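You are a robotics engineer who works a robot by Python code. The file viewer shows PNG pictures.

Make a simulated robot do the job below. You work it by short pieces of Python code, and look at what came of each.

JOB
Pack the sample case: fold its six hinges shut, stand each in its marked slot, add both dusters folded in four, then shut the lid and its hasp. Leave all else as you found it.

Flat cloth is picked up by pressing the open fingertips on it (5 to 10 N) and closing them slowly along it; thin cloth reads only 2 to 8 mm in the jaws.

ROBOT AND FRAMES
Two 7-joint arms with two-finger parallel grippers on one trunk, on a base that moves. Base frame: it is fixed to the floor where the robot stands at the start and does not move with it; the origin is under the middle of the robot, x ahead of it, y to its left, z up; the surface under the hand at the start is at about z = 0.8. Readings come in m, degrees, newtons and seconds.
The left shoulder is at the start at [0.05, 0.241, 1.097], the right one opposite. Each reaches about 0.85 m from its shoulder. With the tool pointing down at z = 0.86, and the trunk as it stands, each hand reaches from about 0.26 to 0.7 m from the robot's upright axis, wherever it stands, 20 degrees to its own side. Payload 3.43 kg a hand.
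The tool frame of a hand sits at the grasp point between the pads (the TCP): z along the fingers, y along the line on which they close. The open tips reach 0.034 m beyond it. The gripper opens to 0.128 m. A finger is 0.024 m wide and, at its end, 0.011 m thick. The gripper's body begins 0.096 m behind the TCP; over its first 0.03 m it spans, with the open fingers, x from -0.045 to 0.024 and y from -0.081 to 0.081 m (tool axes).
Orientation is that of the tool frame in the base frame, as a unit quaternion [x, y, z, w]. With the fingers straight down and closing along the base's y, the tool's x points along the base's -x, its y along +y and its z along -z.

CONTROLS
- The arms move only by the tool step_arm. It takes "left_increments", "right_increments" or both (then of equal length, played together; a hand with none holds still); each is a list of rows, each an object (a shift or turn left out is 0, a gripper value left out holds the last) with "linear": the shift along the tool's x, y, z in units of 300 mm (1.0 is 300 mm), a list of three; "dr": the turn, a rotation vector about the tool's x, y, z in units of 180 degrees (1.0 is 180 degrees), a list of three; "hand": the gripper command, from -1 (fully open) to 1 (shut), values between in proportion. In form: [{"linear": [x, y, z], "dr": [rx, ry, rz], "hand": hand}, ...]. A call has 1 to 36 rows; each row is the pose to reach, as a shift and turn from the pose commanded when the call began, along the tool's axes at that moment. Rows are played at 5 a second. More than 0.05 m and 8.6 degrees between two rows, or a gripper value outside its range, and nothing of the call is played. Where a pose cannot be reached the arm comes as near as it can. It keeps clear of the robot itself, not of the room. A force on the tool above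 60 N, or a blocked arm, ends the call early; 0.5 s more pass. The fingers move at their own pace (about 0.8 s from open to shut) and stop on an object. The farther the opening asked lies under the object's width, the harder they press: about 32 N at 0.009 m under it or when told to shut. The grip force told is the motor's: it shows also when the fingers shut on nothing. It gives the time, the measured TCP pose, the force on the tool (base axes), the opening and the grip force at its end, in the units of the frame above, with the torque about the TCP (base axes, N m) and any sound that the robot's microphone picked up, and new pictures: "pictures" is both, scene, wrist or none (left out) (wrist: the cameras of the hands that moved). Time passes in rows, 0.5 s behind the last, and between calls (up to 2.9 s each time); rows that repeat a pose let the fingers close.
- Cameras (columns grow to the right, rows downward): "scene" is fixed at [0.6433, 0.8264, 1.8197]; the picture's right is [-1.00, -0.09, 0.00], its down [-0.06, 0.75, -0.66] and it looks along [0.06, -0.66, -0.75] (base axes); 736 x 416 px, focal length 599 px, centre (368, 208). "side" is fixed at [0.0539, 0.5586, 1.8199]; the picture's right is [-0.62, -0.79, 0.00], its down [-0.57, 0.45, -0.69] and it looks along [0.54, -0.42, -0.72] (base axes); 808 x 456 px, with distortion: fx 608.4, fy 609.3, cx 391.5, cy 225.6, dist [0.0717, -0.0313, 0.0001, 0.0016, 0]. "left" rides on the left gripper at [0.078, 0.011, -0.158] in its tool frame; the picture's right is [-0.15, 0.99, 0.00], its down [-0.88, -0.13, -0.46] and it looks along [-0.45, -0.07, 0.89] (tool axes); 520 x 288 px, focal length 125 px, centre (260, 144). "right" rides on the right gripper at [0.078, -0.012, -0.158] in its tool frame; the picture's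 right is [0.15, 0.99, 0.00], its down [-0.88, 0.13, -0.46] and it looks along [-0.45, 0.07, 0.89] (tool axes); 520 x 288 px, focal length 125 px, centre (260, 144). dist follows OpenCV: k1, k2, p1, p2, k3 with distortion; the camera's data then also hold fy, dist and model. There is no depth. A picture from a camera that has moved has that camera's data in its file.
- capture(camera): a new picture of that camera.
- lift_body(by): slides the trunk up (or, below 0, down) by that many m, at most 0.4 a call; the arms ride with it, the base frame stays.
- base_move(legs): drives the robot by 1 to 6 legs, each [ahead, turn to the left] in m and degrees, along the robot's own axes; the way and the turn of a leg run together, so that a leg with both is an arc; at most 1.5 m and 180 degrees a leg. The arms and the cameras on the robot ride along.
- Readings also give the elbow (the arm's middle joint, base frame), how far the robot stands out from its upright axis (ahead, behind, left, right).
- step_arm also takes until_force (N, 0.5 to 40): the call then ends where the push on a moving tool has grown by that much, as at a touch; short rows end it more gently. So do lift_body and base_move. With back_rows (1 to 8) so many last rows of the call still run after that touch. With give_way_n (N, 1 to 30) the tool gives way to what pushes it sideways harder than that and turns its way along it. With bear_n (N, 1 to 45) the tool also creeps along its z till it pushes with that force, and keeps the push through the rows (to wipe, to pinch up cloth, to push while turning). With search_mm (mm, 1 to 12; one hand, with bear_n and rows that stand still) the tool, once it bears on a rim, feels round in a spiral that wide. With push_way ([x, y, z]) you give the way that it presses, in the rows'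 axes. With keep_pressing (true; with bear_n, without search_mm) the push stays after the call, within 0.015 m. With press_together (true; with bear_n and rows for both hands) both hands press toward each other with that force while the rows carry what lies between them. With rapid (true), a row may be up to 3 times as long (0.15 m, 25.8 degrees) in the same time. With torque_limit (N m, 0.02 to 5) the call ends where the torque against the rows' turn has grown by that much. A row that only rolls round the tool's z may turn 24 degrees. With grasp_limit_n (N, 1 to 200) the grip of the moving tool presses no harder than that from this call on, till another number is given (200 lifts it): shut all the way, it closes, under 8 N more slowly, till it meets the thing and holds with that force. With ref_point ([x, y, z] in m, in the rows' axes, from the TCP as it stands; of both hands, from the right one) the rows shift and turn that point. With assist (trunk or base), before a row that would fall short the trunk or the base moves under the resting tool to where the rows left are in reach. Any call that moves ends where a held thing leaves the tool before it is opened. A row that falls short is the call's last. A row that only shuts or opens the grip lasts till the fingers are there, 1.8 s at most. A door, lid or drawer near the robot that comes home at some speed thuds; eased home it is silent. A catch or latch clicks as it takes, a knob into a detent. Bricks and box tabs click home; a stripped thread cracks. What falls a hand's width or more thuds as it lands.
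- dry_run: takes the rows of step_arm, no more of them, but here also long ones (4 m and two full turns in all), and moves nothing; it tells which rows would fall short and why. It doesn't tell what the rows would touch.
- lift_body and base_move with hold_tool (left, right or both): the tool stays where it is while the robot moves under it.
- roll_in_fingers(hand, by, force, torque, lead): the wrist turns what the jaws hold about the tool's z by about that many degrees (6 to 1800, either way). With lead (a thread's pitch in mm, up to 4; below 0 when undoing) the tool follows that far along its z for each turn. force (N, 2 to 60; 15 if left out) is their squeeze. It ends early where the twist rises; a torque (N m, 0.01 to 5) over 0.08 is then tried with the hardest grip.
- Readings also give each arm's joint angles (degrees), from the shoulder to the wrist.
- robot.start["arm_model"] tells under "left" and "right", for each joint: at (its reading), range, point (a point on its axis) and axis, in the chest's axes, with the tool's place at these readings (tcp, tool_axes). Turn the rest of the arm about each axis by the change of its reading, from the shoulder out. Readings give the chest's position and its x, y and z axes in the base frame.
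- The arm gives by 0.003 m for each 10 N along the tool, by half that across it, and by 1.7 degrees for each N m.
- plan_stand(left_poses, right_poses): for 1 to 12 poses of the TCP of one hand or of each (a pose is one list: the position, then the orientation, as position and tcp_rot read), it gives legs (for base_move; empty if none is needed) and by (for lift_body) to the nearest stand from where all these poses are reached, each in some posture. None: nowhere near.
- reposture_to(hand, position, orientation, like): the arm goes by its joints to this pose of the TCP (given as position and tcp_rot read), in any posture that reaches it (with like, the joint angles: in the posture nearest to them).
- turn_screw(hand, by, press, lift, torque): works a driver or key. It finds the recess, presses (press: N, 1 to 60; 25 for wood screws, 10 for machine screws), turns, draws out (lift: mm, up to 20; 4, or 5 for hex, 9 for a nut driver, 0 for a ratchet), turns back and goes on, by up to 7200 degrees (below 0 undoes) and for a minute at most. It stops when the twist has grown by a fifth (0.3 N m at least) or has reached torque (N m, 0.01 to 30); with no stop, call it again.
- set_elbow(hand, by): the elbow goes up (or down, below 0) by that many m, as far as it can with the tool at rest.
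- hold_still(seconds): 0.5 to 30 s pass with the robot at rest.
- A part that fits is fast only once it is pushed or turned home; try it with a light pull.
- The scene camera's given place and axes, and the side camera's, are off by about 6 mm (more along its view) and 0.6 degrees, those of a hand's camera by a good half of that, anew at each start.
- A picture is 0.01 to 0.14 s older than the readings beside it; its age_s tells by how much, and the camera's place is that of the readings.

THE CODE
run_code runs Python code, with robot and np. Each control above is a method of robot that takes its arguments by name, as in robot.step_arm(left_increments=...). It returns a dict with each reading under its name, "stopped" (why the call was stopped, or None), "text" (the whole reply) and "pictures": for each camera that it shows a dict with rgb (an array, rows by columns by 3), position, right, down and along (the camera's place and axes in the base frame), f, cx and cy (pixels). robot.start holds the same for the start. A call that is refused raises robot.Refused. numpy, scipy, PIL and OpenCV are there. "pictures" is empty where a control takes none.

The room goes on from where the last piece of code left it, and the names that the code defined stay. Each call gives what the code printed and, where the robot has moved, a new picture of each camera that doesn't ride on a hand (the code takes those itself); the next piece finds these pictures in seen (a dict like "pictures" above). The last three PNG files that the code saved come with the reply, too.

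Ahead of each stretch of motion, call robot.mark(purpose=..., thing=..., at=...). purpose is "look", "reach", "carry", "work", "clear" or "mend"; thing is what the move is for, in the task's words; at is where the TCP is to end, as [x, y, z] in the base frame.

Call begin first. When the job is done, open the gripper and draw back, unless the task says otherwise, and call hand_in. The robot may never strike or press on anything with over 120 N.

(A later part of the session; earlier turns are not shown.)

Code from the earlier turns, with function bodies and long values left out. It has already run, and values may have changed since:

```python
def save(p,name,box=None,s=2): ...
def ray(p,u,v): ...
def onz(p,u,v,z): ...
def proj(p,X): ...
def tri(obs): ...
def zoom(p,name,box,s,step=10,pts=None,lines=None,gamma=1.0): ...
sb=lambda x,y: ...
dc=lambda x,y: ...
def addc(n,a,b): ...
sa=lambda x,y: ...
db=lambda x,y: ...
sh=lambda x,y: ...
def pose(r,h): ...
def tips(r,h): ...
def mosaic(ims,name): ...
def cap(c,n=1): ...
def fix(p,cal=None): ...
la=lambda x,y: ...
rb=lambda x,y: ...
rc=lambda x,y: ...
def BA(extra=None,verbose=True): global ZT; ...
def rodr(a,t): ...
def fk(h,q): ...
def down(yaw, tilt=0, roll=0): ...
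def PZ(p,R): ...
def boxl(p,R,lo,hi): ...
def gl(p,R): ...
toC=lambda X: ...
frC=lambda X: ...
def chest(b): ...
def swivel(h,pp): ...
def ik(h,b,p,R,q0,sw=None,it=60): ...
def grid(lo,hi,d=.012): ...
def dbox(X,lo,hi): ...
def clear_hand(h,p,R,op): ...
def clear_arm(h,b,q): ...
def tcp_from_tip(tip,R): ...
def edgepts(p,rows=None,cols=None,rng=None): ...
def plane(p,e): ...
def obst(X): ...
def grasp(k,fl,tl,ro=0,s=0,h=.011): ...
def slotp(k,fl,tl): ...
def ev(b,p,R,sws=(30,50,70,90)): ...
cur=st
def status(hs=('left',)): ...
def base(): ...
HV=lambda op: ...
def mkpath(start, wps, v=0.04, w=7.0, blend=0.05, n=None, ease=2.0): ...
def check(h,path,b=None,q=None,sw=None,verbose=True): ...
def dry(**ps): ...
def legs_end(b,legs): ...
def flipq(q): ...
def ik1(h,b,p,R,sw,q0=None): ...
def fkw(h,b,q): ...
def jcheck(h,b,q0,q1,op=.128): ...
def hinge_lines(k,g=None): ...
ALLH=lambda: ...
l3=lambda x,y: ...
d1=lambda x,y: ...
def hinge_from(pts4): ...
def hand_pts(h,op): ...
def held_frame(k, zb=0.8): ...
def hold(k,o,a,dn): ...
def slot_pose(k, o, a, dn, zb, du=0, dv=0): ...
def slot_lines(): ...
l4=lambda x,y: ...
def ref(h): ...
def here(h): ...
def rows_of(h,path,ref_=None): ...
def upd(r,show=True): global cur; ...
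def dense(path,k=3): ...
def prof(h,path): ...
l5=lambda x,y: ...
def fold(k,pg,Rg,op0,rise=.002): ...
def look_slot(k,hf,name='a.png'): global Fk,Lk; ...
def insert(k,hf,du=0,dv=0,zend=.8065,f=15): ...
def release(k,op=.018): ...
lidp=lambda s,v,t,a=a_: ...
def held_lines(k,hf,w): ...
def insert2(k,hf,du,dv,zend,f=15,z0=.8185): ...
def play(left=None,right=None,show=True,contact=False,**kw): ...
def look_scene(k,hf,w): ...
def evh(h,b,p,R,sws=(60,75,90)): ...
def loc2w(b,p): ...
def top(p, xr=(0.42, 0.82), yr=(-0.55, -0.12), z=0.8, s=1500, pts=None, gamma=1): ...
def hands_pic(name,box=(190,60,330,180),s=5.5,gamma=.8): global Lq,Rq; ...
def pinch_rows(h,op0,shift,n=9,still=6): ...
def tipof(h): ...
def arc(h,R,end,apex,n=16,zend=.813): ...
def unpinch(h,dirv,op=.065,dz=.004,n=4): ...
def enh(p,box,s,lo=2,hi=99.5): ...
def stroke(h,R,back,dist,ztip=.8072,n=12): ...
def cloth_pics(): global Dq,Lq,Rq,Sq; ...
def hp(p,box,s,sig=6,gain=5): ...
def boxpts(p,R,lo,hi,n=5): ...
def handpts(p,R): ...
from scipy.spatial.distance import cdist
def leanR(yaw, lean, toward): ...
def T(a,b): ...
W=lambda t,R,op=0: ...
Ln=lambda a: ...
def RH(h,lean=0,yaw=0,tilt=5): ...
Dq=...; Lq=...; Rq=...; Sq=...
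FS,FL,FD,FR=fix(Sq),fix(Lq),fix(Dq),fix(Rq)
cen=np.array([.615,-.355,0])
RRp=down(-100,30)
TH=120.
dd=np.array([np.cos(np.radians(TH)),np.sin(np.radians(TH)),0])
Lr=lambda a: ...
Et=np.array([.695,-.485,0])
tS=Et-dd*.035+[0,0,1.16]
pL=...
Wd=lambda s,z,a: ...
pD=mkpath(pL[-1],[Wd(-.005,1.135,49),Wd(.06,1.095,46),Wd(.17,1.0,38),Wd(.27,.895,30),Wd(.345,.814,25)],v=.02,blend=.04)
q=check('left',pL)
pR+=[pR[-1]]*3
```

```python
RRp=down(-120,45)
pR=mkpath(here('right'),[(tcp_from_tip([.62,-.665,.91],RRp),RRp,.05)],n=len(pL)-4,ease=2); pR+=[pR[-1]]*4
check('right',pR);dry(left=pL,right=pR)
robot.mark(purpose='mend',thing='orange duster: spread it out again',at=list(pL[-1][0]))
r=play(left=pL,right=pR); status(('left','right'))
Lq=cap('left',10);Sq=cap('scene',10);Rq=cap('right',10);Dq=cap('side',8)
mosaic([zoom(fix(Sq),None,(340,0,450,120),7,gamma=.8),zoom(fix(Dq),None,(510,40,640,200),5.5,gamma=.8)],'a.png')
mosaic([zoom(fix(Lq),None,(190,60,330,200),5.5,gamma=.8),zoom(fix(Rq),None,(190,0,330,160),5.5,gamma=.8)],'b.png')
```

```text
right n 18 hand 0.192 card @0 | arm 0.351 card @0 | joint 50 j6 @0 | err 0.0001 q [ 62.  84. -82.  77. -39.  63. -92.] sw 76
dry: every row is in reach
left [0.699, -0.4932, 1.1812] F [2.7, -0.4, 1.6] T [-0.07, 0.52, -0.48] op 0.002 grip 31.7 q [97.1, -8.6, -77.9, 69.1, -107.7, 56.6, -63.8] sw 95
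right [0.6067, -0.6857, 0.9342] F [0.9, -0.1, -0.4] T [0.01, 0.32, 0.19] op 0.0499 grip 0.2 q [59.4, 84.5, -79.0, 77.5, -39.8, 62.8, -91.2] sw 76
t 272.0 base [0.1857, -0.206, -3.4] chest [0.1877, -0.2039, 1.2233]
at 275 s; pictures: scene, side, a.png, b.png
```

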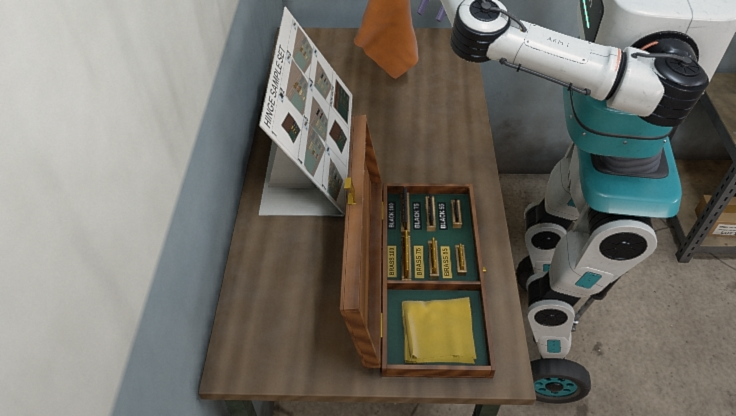

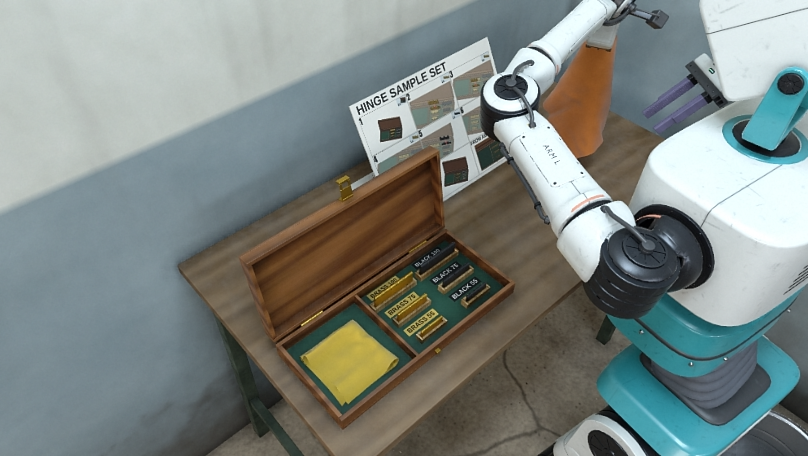

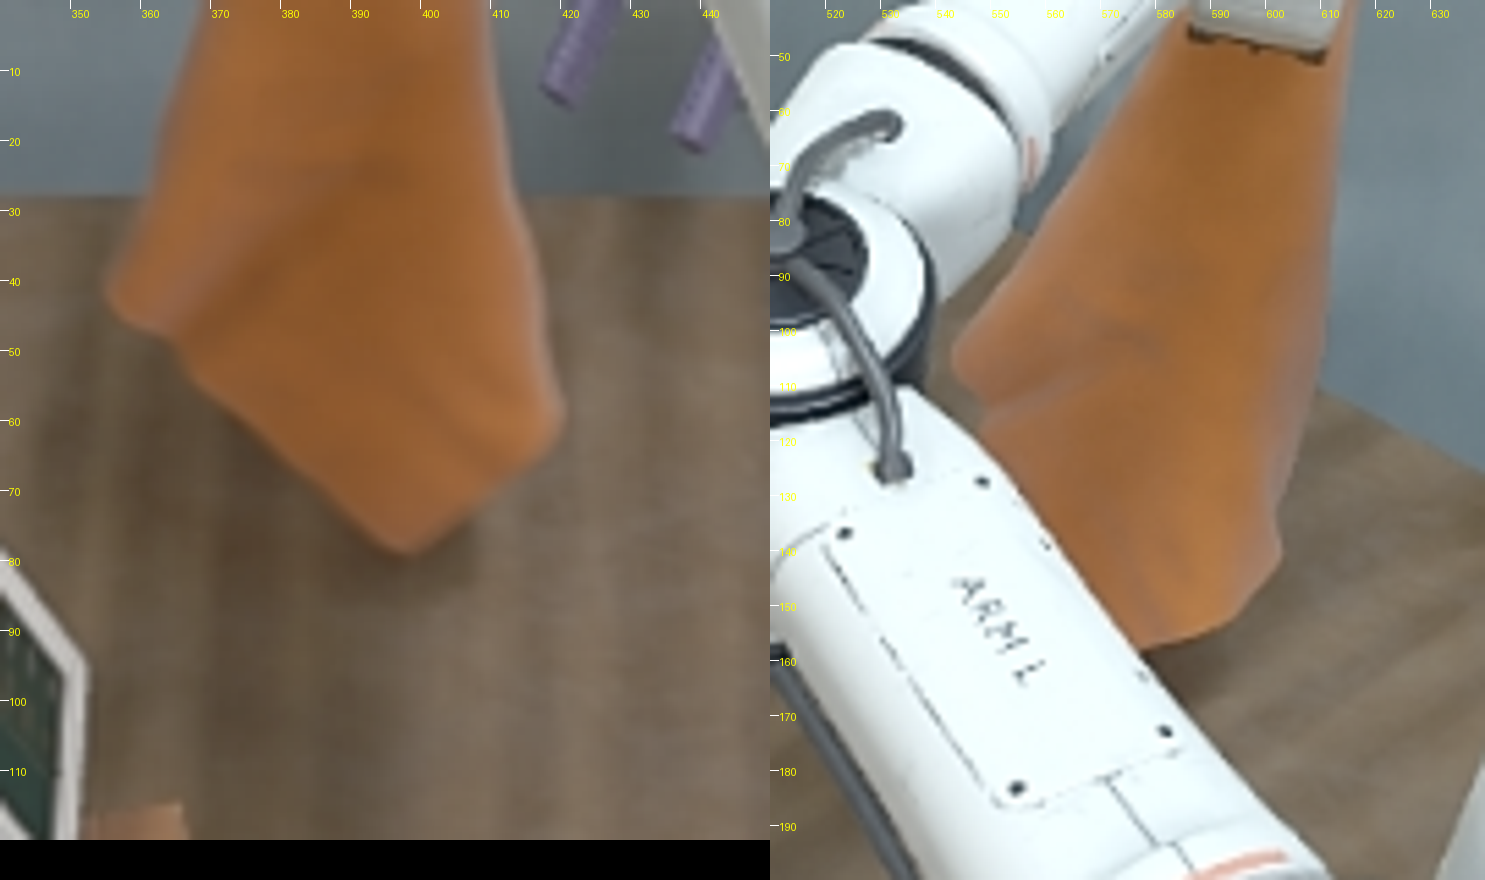

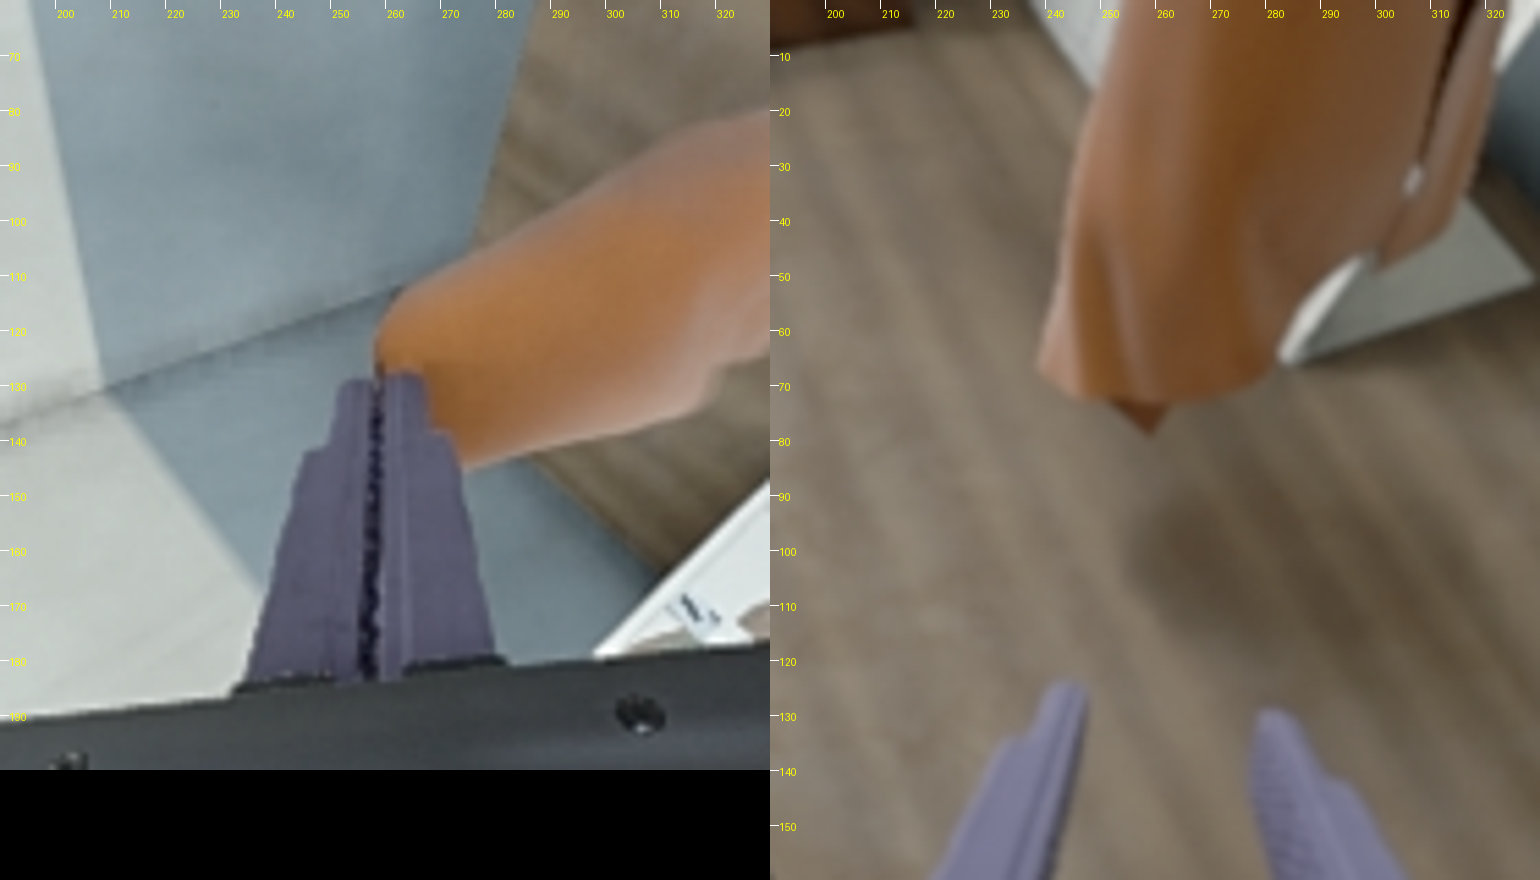

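```python
FS,FL,FD,FR=fix(Sq),fix(Lq),fix(Dq),fix(Rq)
X,e=tri([(FS,398,79),(FR,259,79)]);print(X.round(3),e,(X-Et)@dd,tipof('left'))
X2,e=tri([(FS,420.5,59),(FD,603,140)]);print(X2.round(3),e)
X2,e=tri([(FS,355,42),(FD,542.5,104)]);print(X2.round(3),e)
for z in (.82,.84,.86):print(onz(FR,259,79,z).round(3),onz(FS,398,79,z).round(3))
```

```text
[ 0.695 -0.488  0.829] [array([-0.8, -0.4]), array([-0.8,  0.3])] -0.002329122080864055 [ 0.71213438 -0.51575153  1.15940742]
[ 0.639 -0.512  0.898] [array([-0.8, -6.5]), array([-3. ,  6.8])]
[ 0.806 -0.489  0.935] [array([0.1, 0.3]), array([ 0.1, -0.4])]
[ 0.702 -0.479  0.82 ] [ 0.693 -0.499  0.82 ]
[ 0.692 -0.497  0.84 ] [ 0.692 -0.472  0.84 ]
[ 0.682 -0.515  0.86 ] [ 0.692 -0.445  0.86 ]
at 275 s; pictures: none, as the robot has not moved
```

```python
pD=mkpath(here('left'),[Wd(-.015,1.13,50),Wd(.05,1.108,47),Wd(.125,1.058,42),Wd(.195,.99,37)],v=.018,blend=.025,ease=2.5)
check('left',pD);dry(left=pD)
robot.mark(purpose='mend',thing='orange duster: spread it out again',at=list(Wd(.37,.814,20)[0]))
r=play(left=pD); status(('left',))
Lq=cap('left',6);Sq=cap('scene',8);Rq=cap('right',8);Dq=cap('side',6)
mosaic([zoom(fix(Sq),None,(350,40,480,160),6.5,gamma=.8),zoom(fix(Dq),None,(490,110,630,250),5.2,gamma=.8)],'a.png')
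mosaic([zoom(fix(Rq),None,(170,0,330,140),6,gamma=.8)],'b.png')
```

```text
left n 19 hand 0.195 lid @18 | arm 0.167 hasp @18 | joint 15 j2 @0 | err 0.0001 q [  86.   24.  -90.  121. -119.   63.  -44.] sw 92
dry: every row is in reach
left [0.5873, -0.2984, 1.0174] F [2.6, -0.9, -0.1] T [-0.05, 0.07, -0.32] op 0.002 grip 31.9 q [86.7, 23.8, -90.2, 120.5, -119.2, 63.0, -43.6] sw 92
t 278.9 base [0.1857, -0.206, -3.4] chest [0.1877, -0.2038, 1.2233]
at 280 s; pictures: scene, side, a.png, b.png
```

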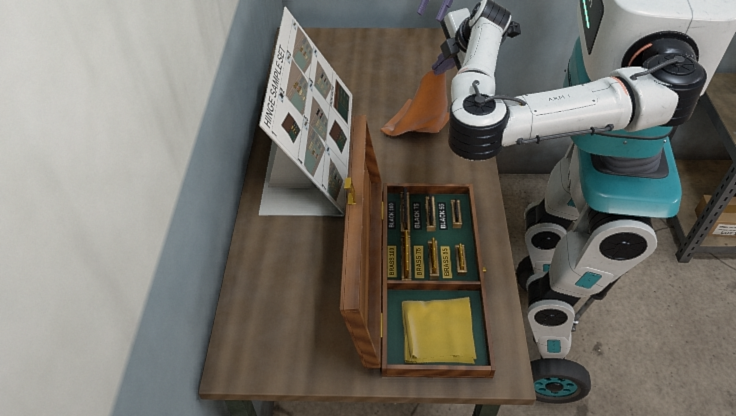

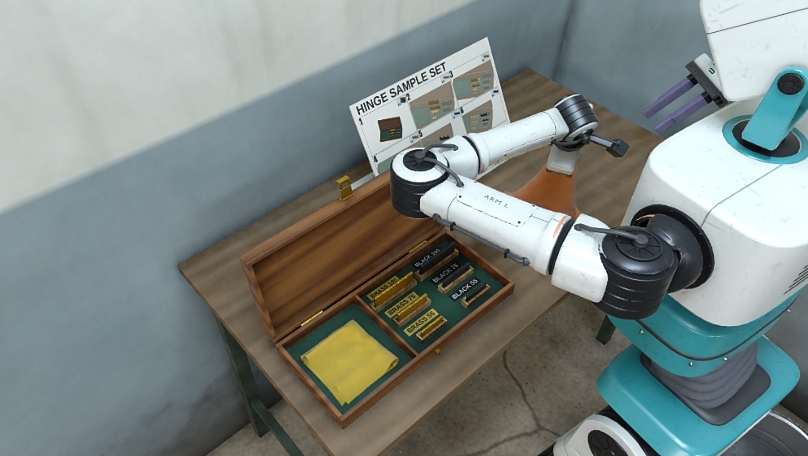

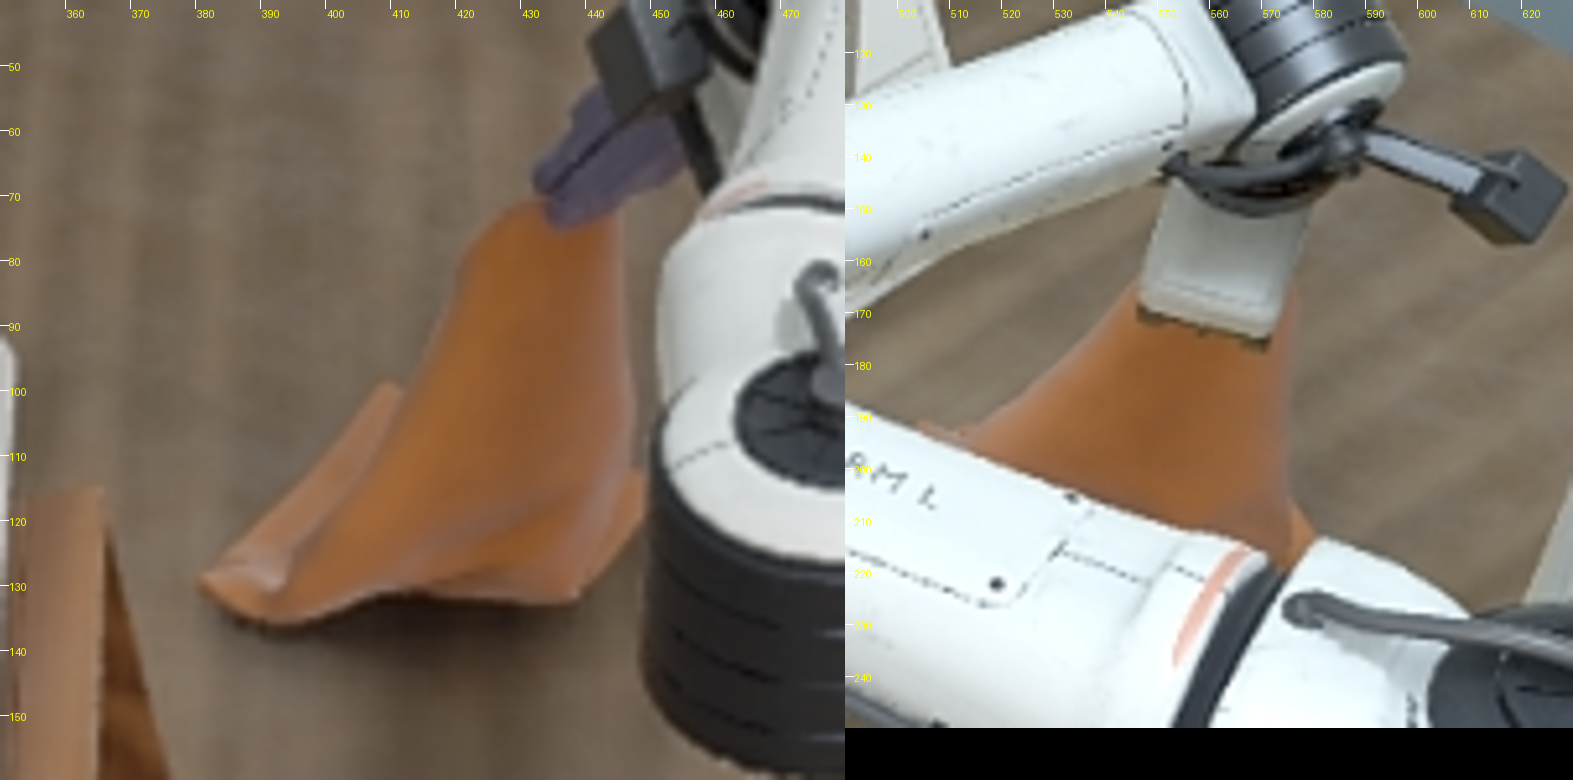

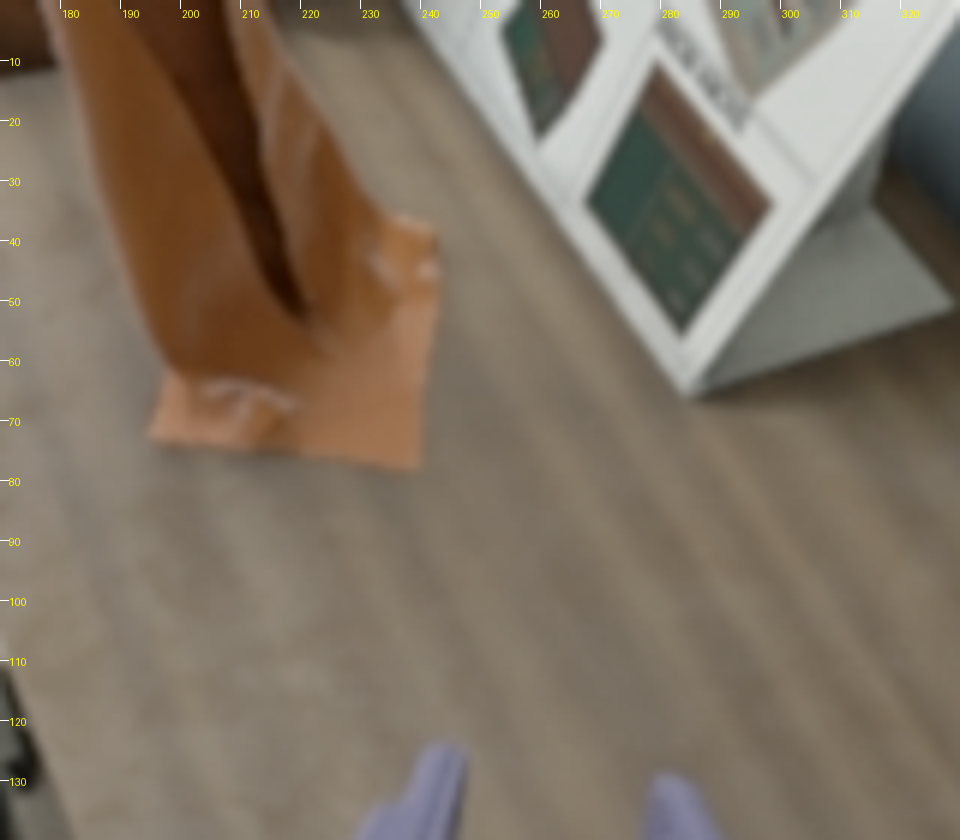

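```python
Lq=cap('left',10);Sq=cap('scene',12);Rq=cap('right',16)
mosaic([top(Rq,xr=(.48,.78),yr=(-.50,-.15),s=2200,gamma=.8),top(Sq,xr=(.48,.78),yr=(-.50,-.15),s=2200,gamma=.8)],'a.png')
mosaic([enh(Rq,(175,0,255,85),11),hp(Rq,(175,0,255,85),9,gain=6)],'b.png')
mosaic([zoom(fix(Lq),None,(200,20,420,220),5,gamma=.8)],'c.png')
```

```text
at 280 s; pictures: a.png, b.png, c.png
```

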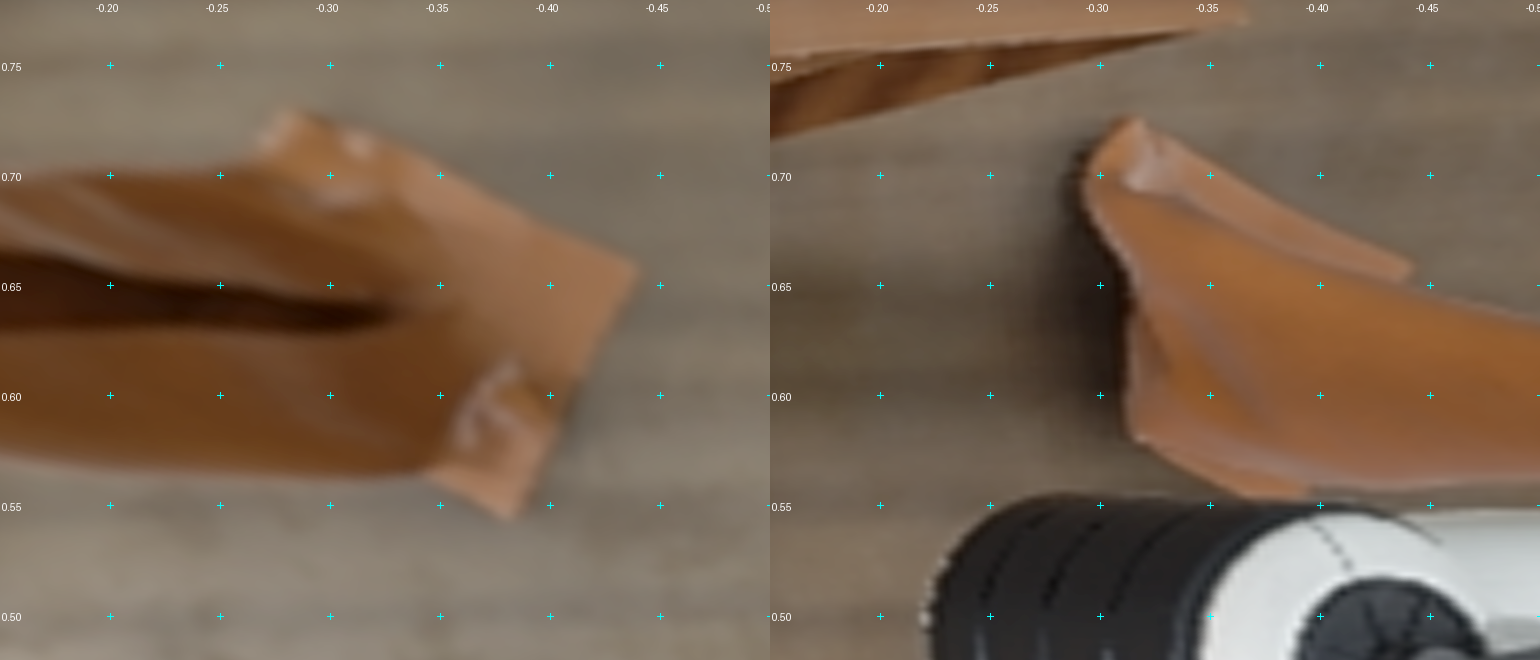

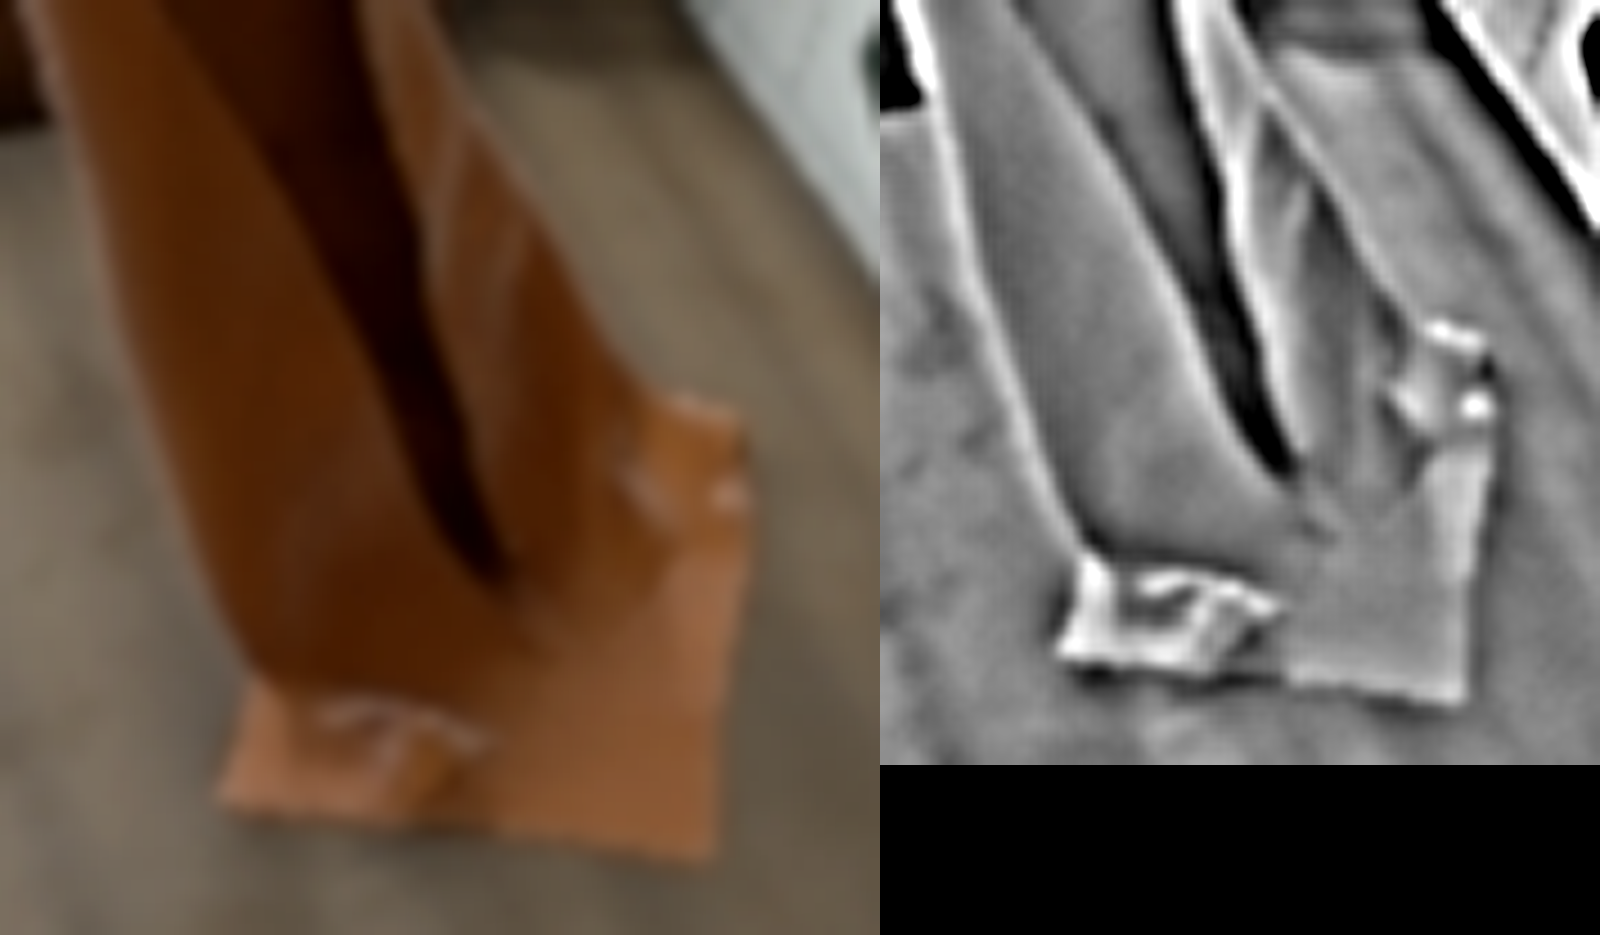

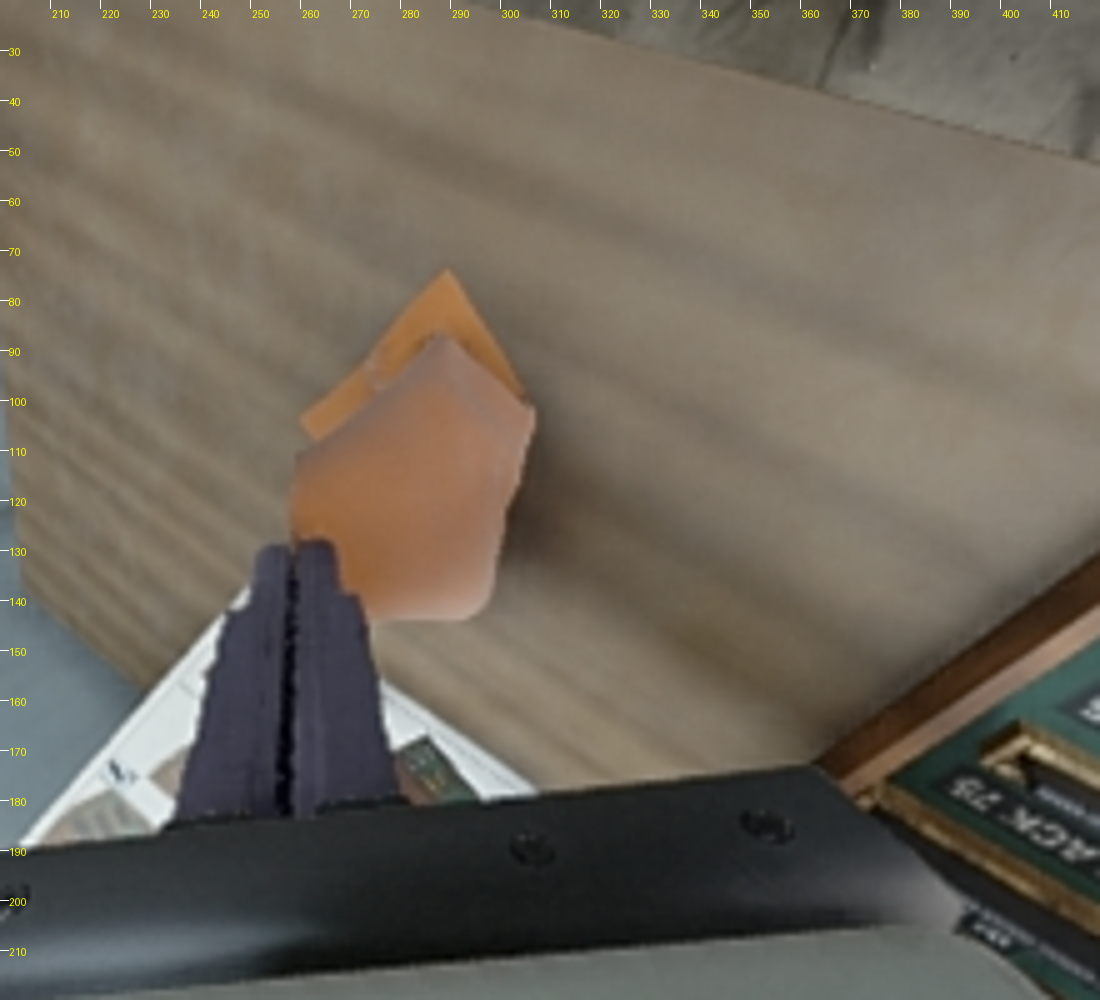

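```python
Rq0=Rq
lat=np.array([dd[1],-dd[0],0])   # toward the far side
SP=lambda s,l,z:Et+dd*s+lat*l+[0,0,z]
Rr_=lambda t:down(TH-180,t)
pR=mkpath(here('right'),[(tcp_from_tip(SP(.055,.005,.945),Rr_(52)),Rr_(52),0.0)],v=.03,ease=2.5)
check('right',pR);dry(right=pR)
LP=handpts(*pose(cur,'left')); print(min(cdist(LP,handpts(p,R)).min() for p,R,_ in pR))
robot.mark(purpose='mend',thing='orange duster: open its flaps',at=list(pR[-1][0]))
r=play(right=pR); status(('right',))
Rq=cap('right',12)
mosaic([zoom(fix(Rq0),None,(165,0,265,100),7.5,gamma=.7),zoom(fix(Rq),None,(195,0,335,150),5.5,gamma=.7)],'a.png')
```

```text
right n 12 hand 0.135 card @11 | arm 0.213 card @11 | joint 9 j6 @11 | err 0.0002 q [  76.   31.  -80.   37.  -53.  106. -115.] sw 96
dry: every row is in reach
0.1212293516161365
right [0.6851, -0.458, 0.9667] F [0.1, -1.8, -0.9] T [0.21, 0.02, -0.05] op 0.0 grip 25.1 q [75.8, 31.6, -80.9, 37.2, -52.1, 105.8, -114.8] sw 95
t 282.8 base [0.1857, -0.206, -3.4] chest [0.1877, -0.2039, 1.2236]
at 283 s; pictures: scene, side, a.png
```

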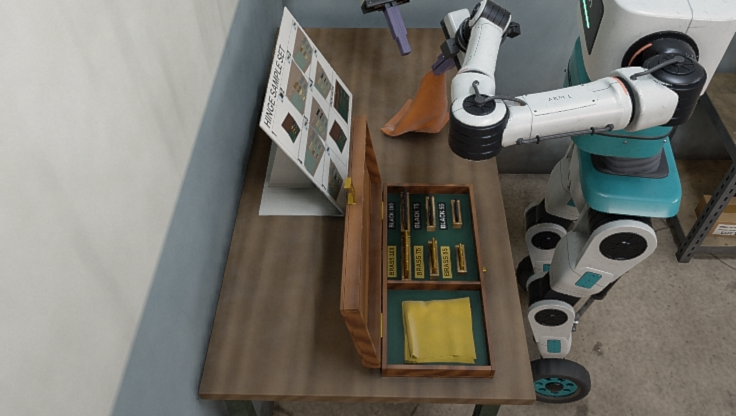

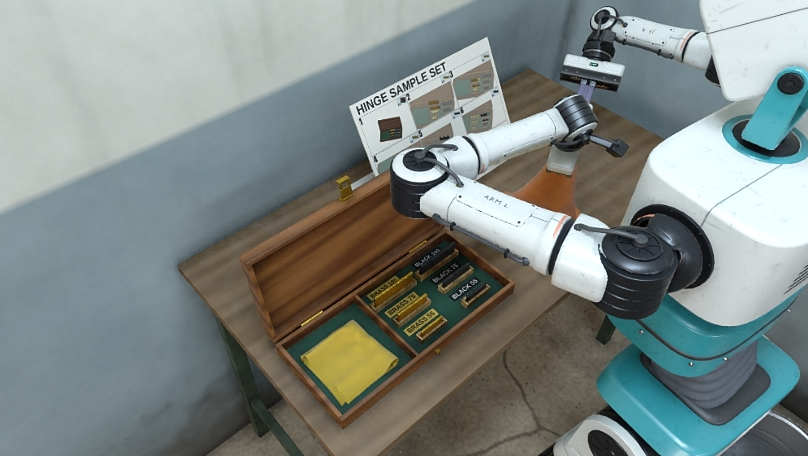

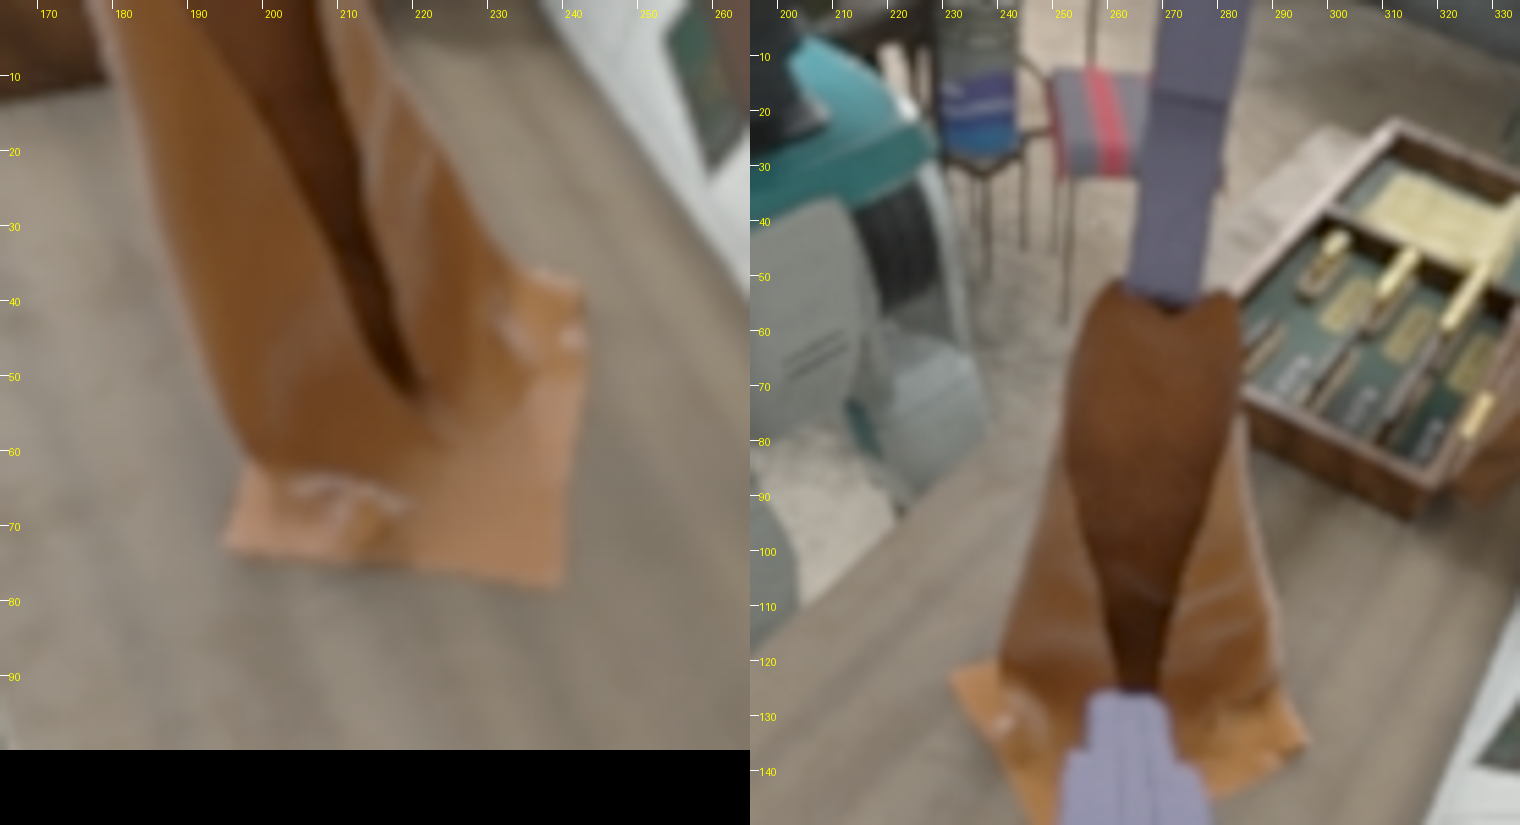

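```python
F0,F1=fix(Rq0),fix(Rq)
def curve(a,b):
    b=np.array(b,float); t=np.linspace(0,len(b)-1,200); B=np.stack([np.interp(t,range(len(b)),b[:,i]) for i in(0,1)],1)
    for u,v in a:
        best=min((tri([(F0,u,v),(F1,*q)]) for q in B),key=lambda r_:np.abs(r_[1]).sum()); X=best[0]
        print(' s %.3f l %.3f z %.3f'%((X-Et)@dd,(X-Et)@lat,X[2]),np.abs(best[1]).sum().round(1))
curve([(191,2),(197,12),(203,23),(208,34),(213,45)],[(253,70),(252.5,80),(255,92),(258,105),(260,116),(262,125),(263,135)]);print()
curve([(207.5,2),(210,12),(212.5,22),(213.5,30),(217,41)],[(284,65),(283,75),(279,90),(274,104),(271,115),(269.5,125),(268,135)])
X=tipof('left');print('tips',(X-Et)@dd,(X-Et)@lat,X[2])
for nm,uv in(('near apex',(231.5,123)),('far apex',(296,135))):
    X=onz(F1,*uv,.803);print(nm,(X-Et)@dd,(X-Et)@lat)
X=np.array([.658,-.44,.8]);print('tail',(X-Et)@dd,(X-Et)@lat)
```

```text
s 0.165 l -0.020 z 0.931 0.0
 s 0.162 l -0.015 z 0.914 0.0
 s 0.160 l -0.009 z 0.893 0.0
 s 0.160 l -0.003 z 0.868 0.0
 s 0.160 l 0.005 z 0.837 0.0

 s 0.176 l 0.031 z 0.912 0.0
 s 0.173 l 0.029 z 0.896 0.0
 s 0.172 l 0.029 z 0.877 0.0
 s 0.176 l 0.031 z 0.857 0.3
 s 0.173 l 0.032 z 0.830 0.0
tips 0.1949425191244948 6.812397420122709e-05 0.9895784378956751
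near apex 0.16050605997874245 -0.07963528471020562
far apex 0.14914219528388548 0.11836099776737577
tail 0.05747114317029968 -0.00954293994002418
at 283 s; pictures: none, as the robot has not moved
```

```python
Wr=lambda s,l,z,t,op:(tcp_from_tip(SP(s,l,z),Rr_(t)),Rr_(t),op)
pR=mkpath(here('right'),[Wr(.15,.008,.925,52,0),Wr(.198,.009,.898,52,0),Wr(.205,.014,.862,50,.012),Wr(.207,.017,.842,48,.06)],v=.014,blend=.012,ease=2)
check('right',pR);dry(right=pR); print(min(cdist(LP,handpts(p,R)).min() for p,R,_ in pR))
robot.mark(purpose='mend',thing='orange duster: open its flaps',at=list(pR[-1][0]))
r=play(right=pR); status(('right',))
Rq=cap('right',8);Sq=cap('scene',6)
mosaic([zoom(fix(Rq),None,(185,0,345,190),5,gamma=.7),zoom(fix(Sq),None,(360,40,470,160),7,gamma=.8)],'a.png')
```

```text
right n 17 hand 0.126 card @16 | arm 0.153 card @16 | joint 10 j6 @0 | err 0.0002 q [ 64.  33. -85.  69. -58.  77. -99.] sw 95
dry: every row is in reach
0.031207112527150423
right [0.6191, -0.3193, 0.8649] F [-0.6, -1.5, -0.3] T [0.14, -0.03, 0.18] op 0.0605 grip 0.0 q [64.6, 33.4, -85.0, 69.4, -57.0, 76.5, -99.5] sw 94
t 286.4 base [0.1857, -0.206, -3.4] chest [0.1877, -0.2039, 1.2239]
at 287 s; pictures: scene, side, a.png
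```

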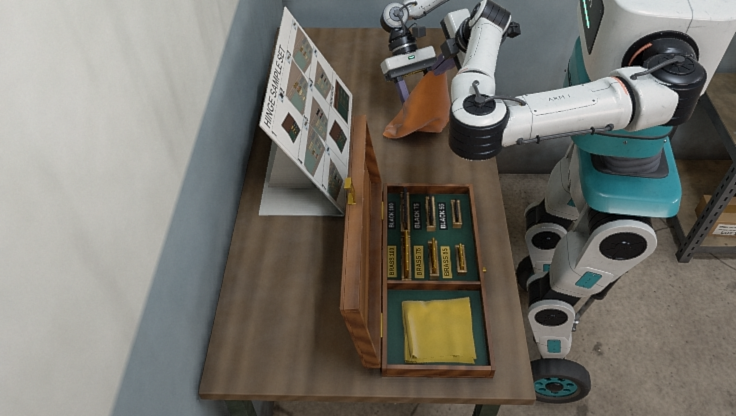

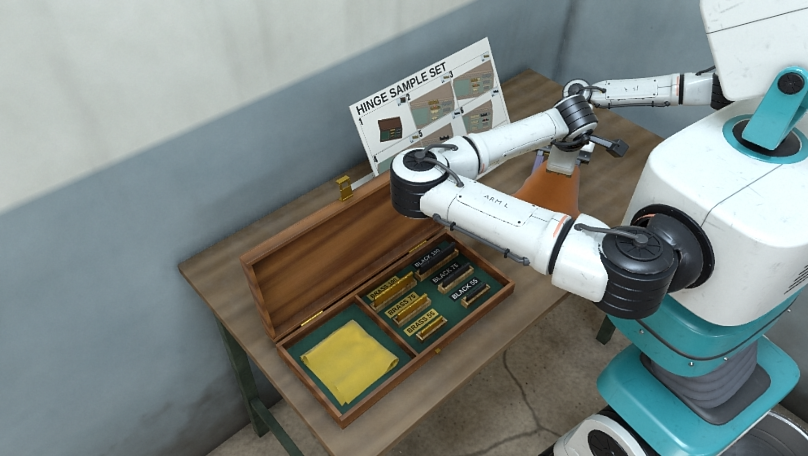

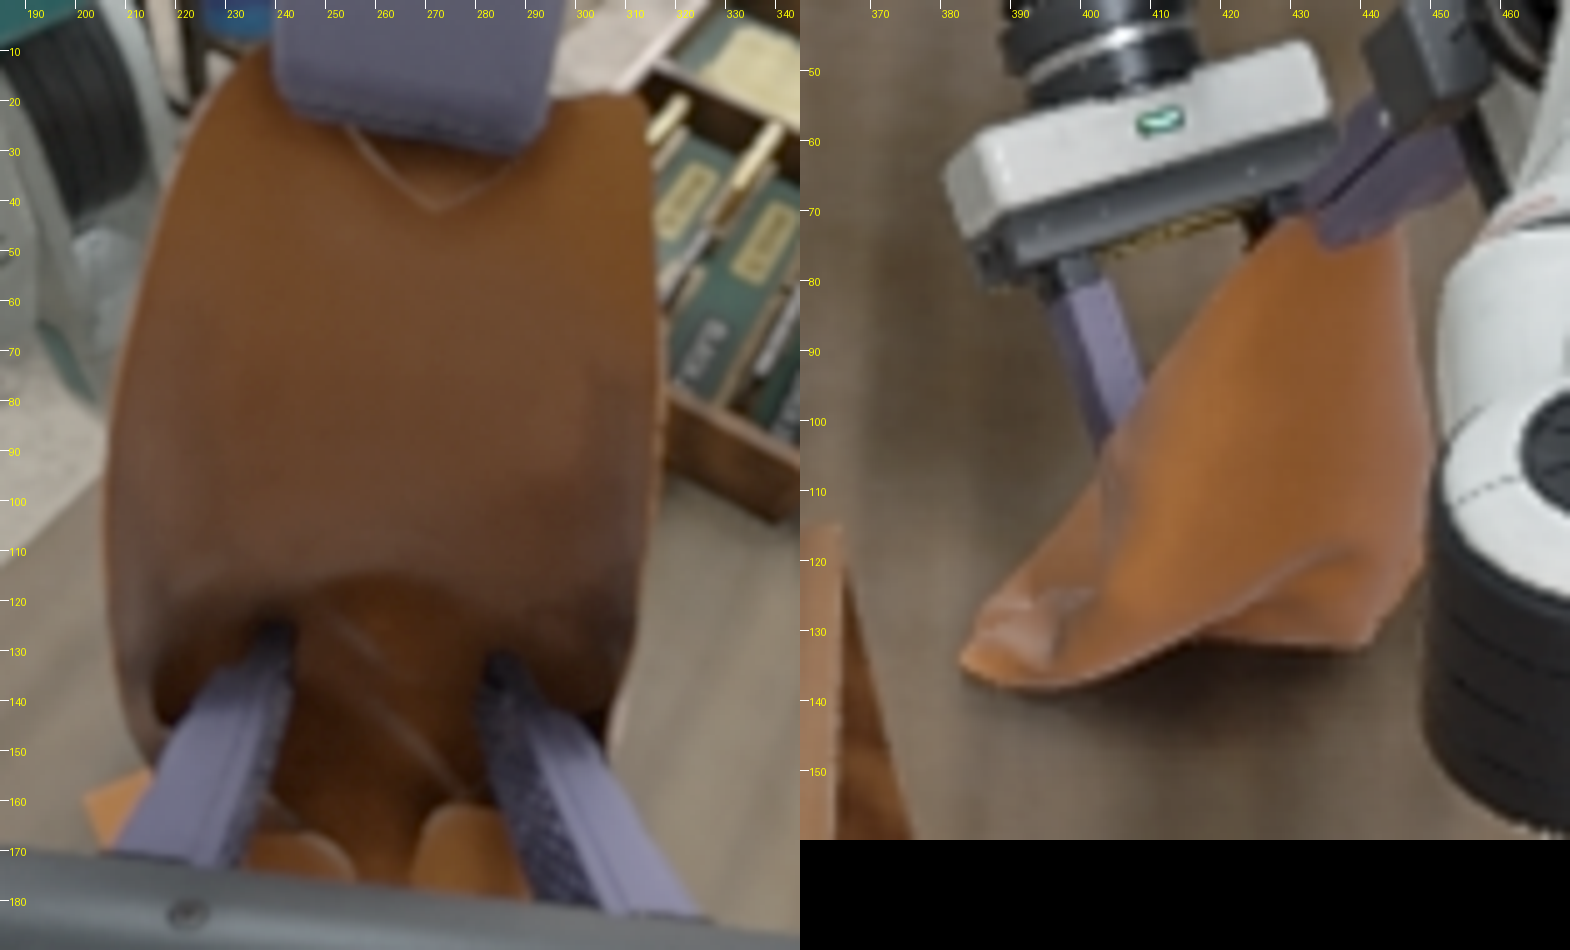

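```python
n=15
Wl=lambda s,l,z,a:(tcp_from_tip(SP(s,l,z),Lr(a)),Lr(a),0)
pL=mkpath(here('left'),[Wl(.25,.008,.95,33),Wl(.315,.018,.89,27)],n=n,blend=.03,ease=2.5)
pR=mkpath(here('right'),[Wr(.208,.018,.825,44,.105),Wr(.208,.019,.8145,33,.128)],n=n,blend=.01,ease=2.5)
check('left',pL);check('right',pR);dry(left=pL,right=pR)
d=[round(cdist(handpts(a[0],a[1]),handpts(b[0],b[1])).min(),3) for a,b in zip(pL,pR)];print(d)
if min(d)>.025:
    robot.mark(purpose='mend',thing='orange duster: open its flaps',at=list(pL[-1][0]))
    r=play(left=pL,right=pR); status(('left','right'))
    Rq=cap('right',8);Sq=cap('scene',8);Lq=cap('left',6)
    mosaic([zoom(fix(Rq),None,(170,10,360,190),4.4,gamma=.7),zoom(fix(Sq),None,(360,50,480,170),6.5,gamma=.8)],'a.png')
    mosaic([zoom(fix(Lq),None,(190,20,350,190),5,gamma=.8)],'b.png')
```

```text
left n 15 hand 0.094 case @14 | arm 0.169 hasp @0 | joint 13 j4 @14 | err 0.0002 q [  80.   39. -100.  131. -126.   62.  -47.] sw 90
right n 15 hand 0.109 card @14 | arm 0.154 card @0 | joint 39 j6 @0 | err 0.0001 q [ 69.  33. -92.  80. -71.  68. -86.] sw 91
dry: every row is in reach
[np.float64(0.033), np.float64(0.037), np.float64(0.043), np.float64(0.05), np.float64(0.058), np.float64(0.067), np.float64(0.076), np.float64(0.085), np.float64(0.092), np.float64(0.097), np.float64(0.098), np.float64(0.101), np.float64(0.102), np.float64(0.103), np.float64(0.104)]
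left [0.5456, -0.1891, 0.9199] F [2.1, -2.4, 1.9] T [0.49, 0.29, -0.13] op 0.002 grip 32.1 q [78.8, 39.4, -99.7, 131.1, -125.6, 62.5, -47.6] sw 90
right [0.6172, -0.3113, 0.8433] F [0.0, -1.9, -1.6] T [0.36, 0.15, -0.02] op 0.1264 grip 0.0 q [70.1, 33.0, -93.1, 79.5, -69.5, 67.6, -86.2] sw 90
t 289.9 base [0.1857, -0.206, -3.4] chest [0.1876, -0.204, 1.224]
at 290 s; pictures: scene, side, a.png, b.png
```

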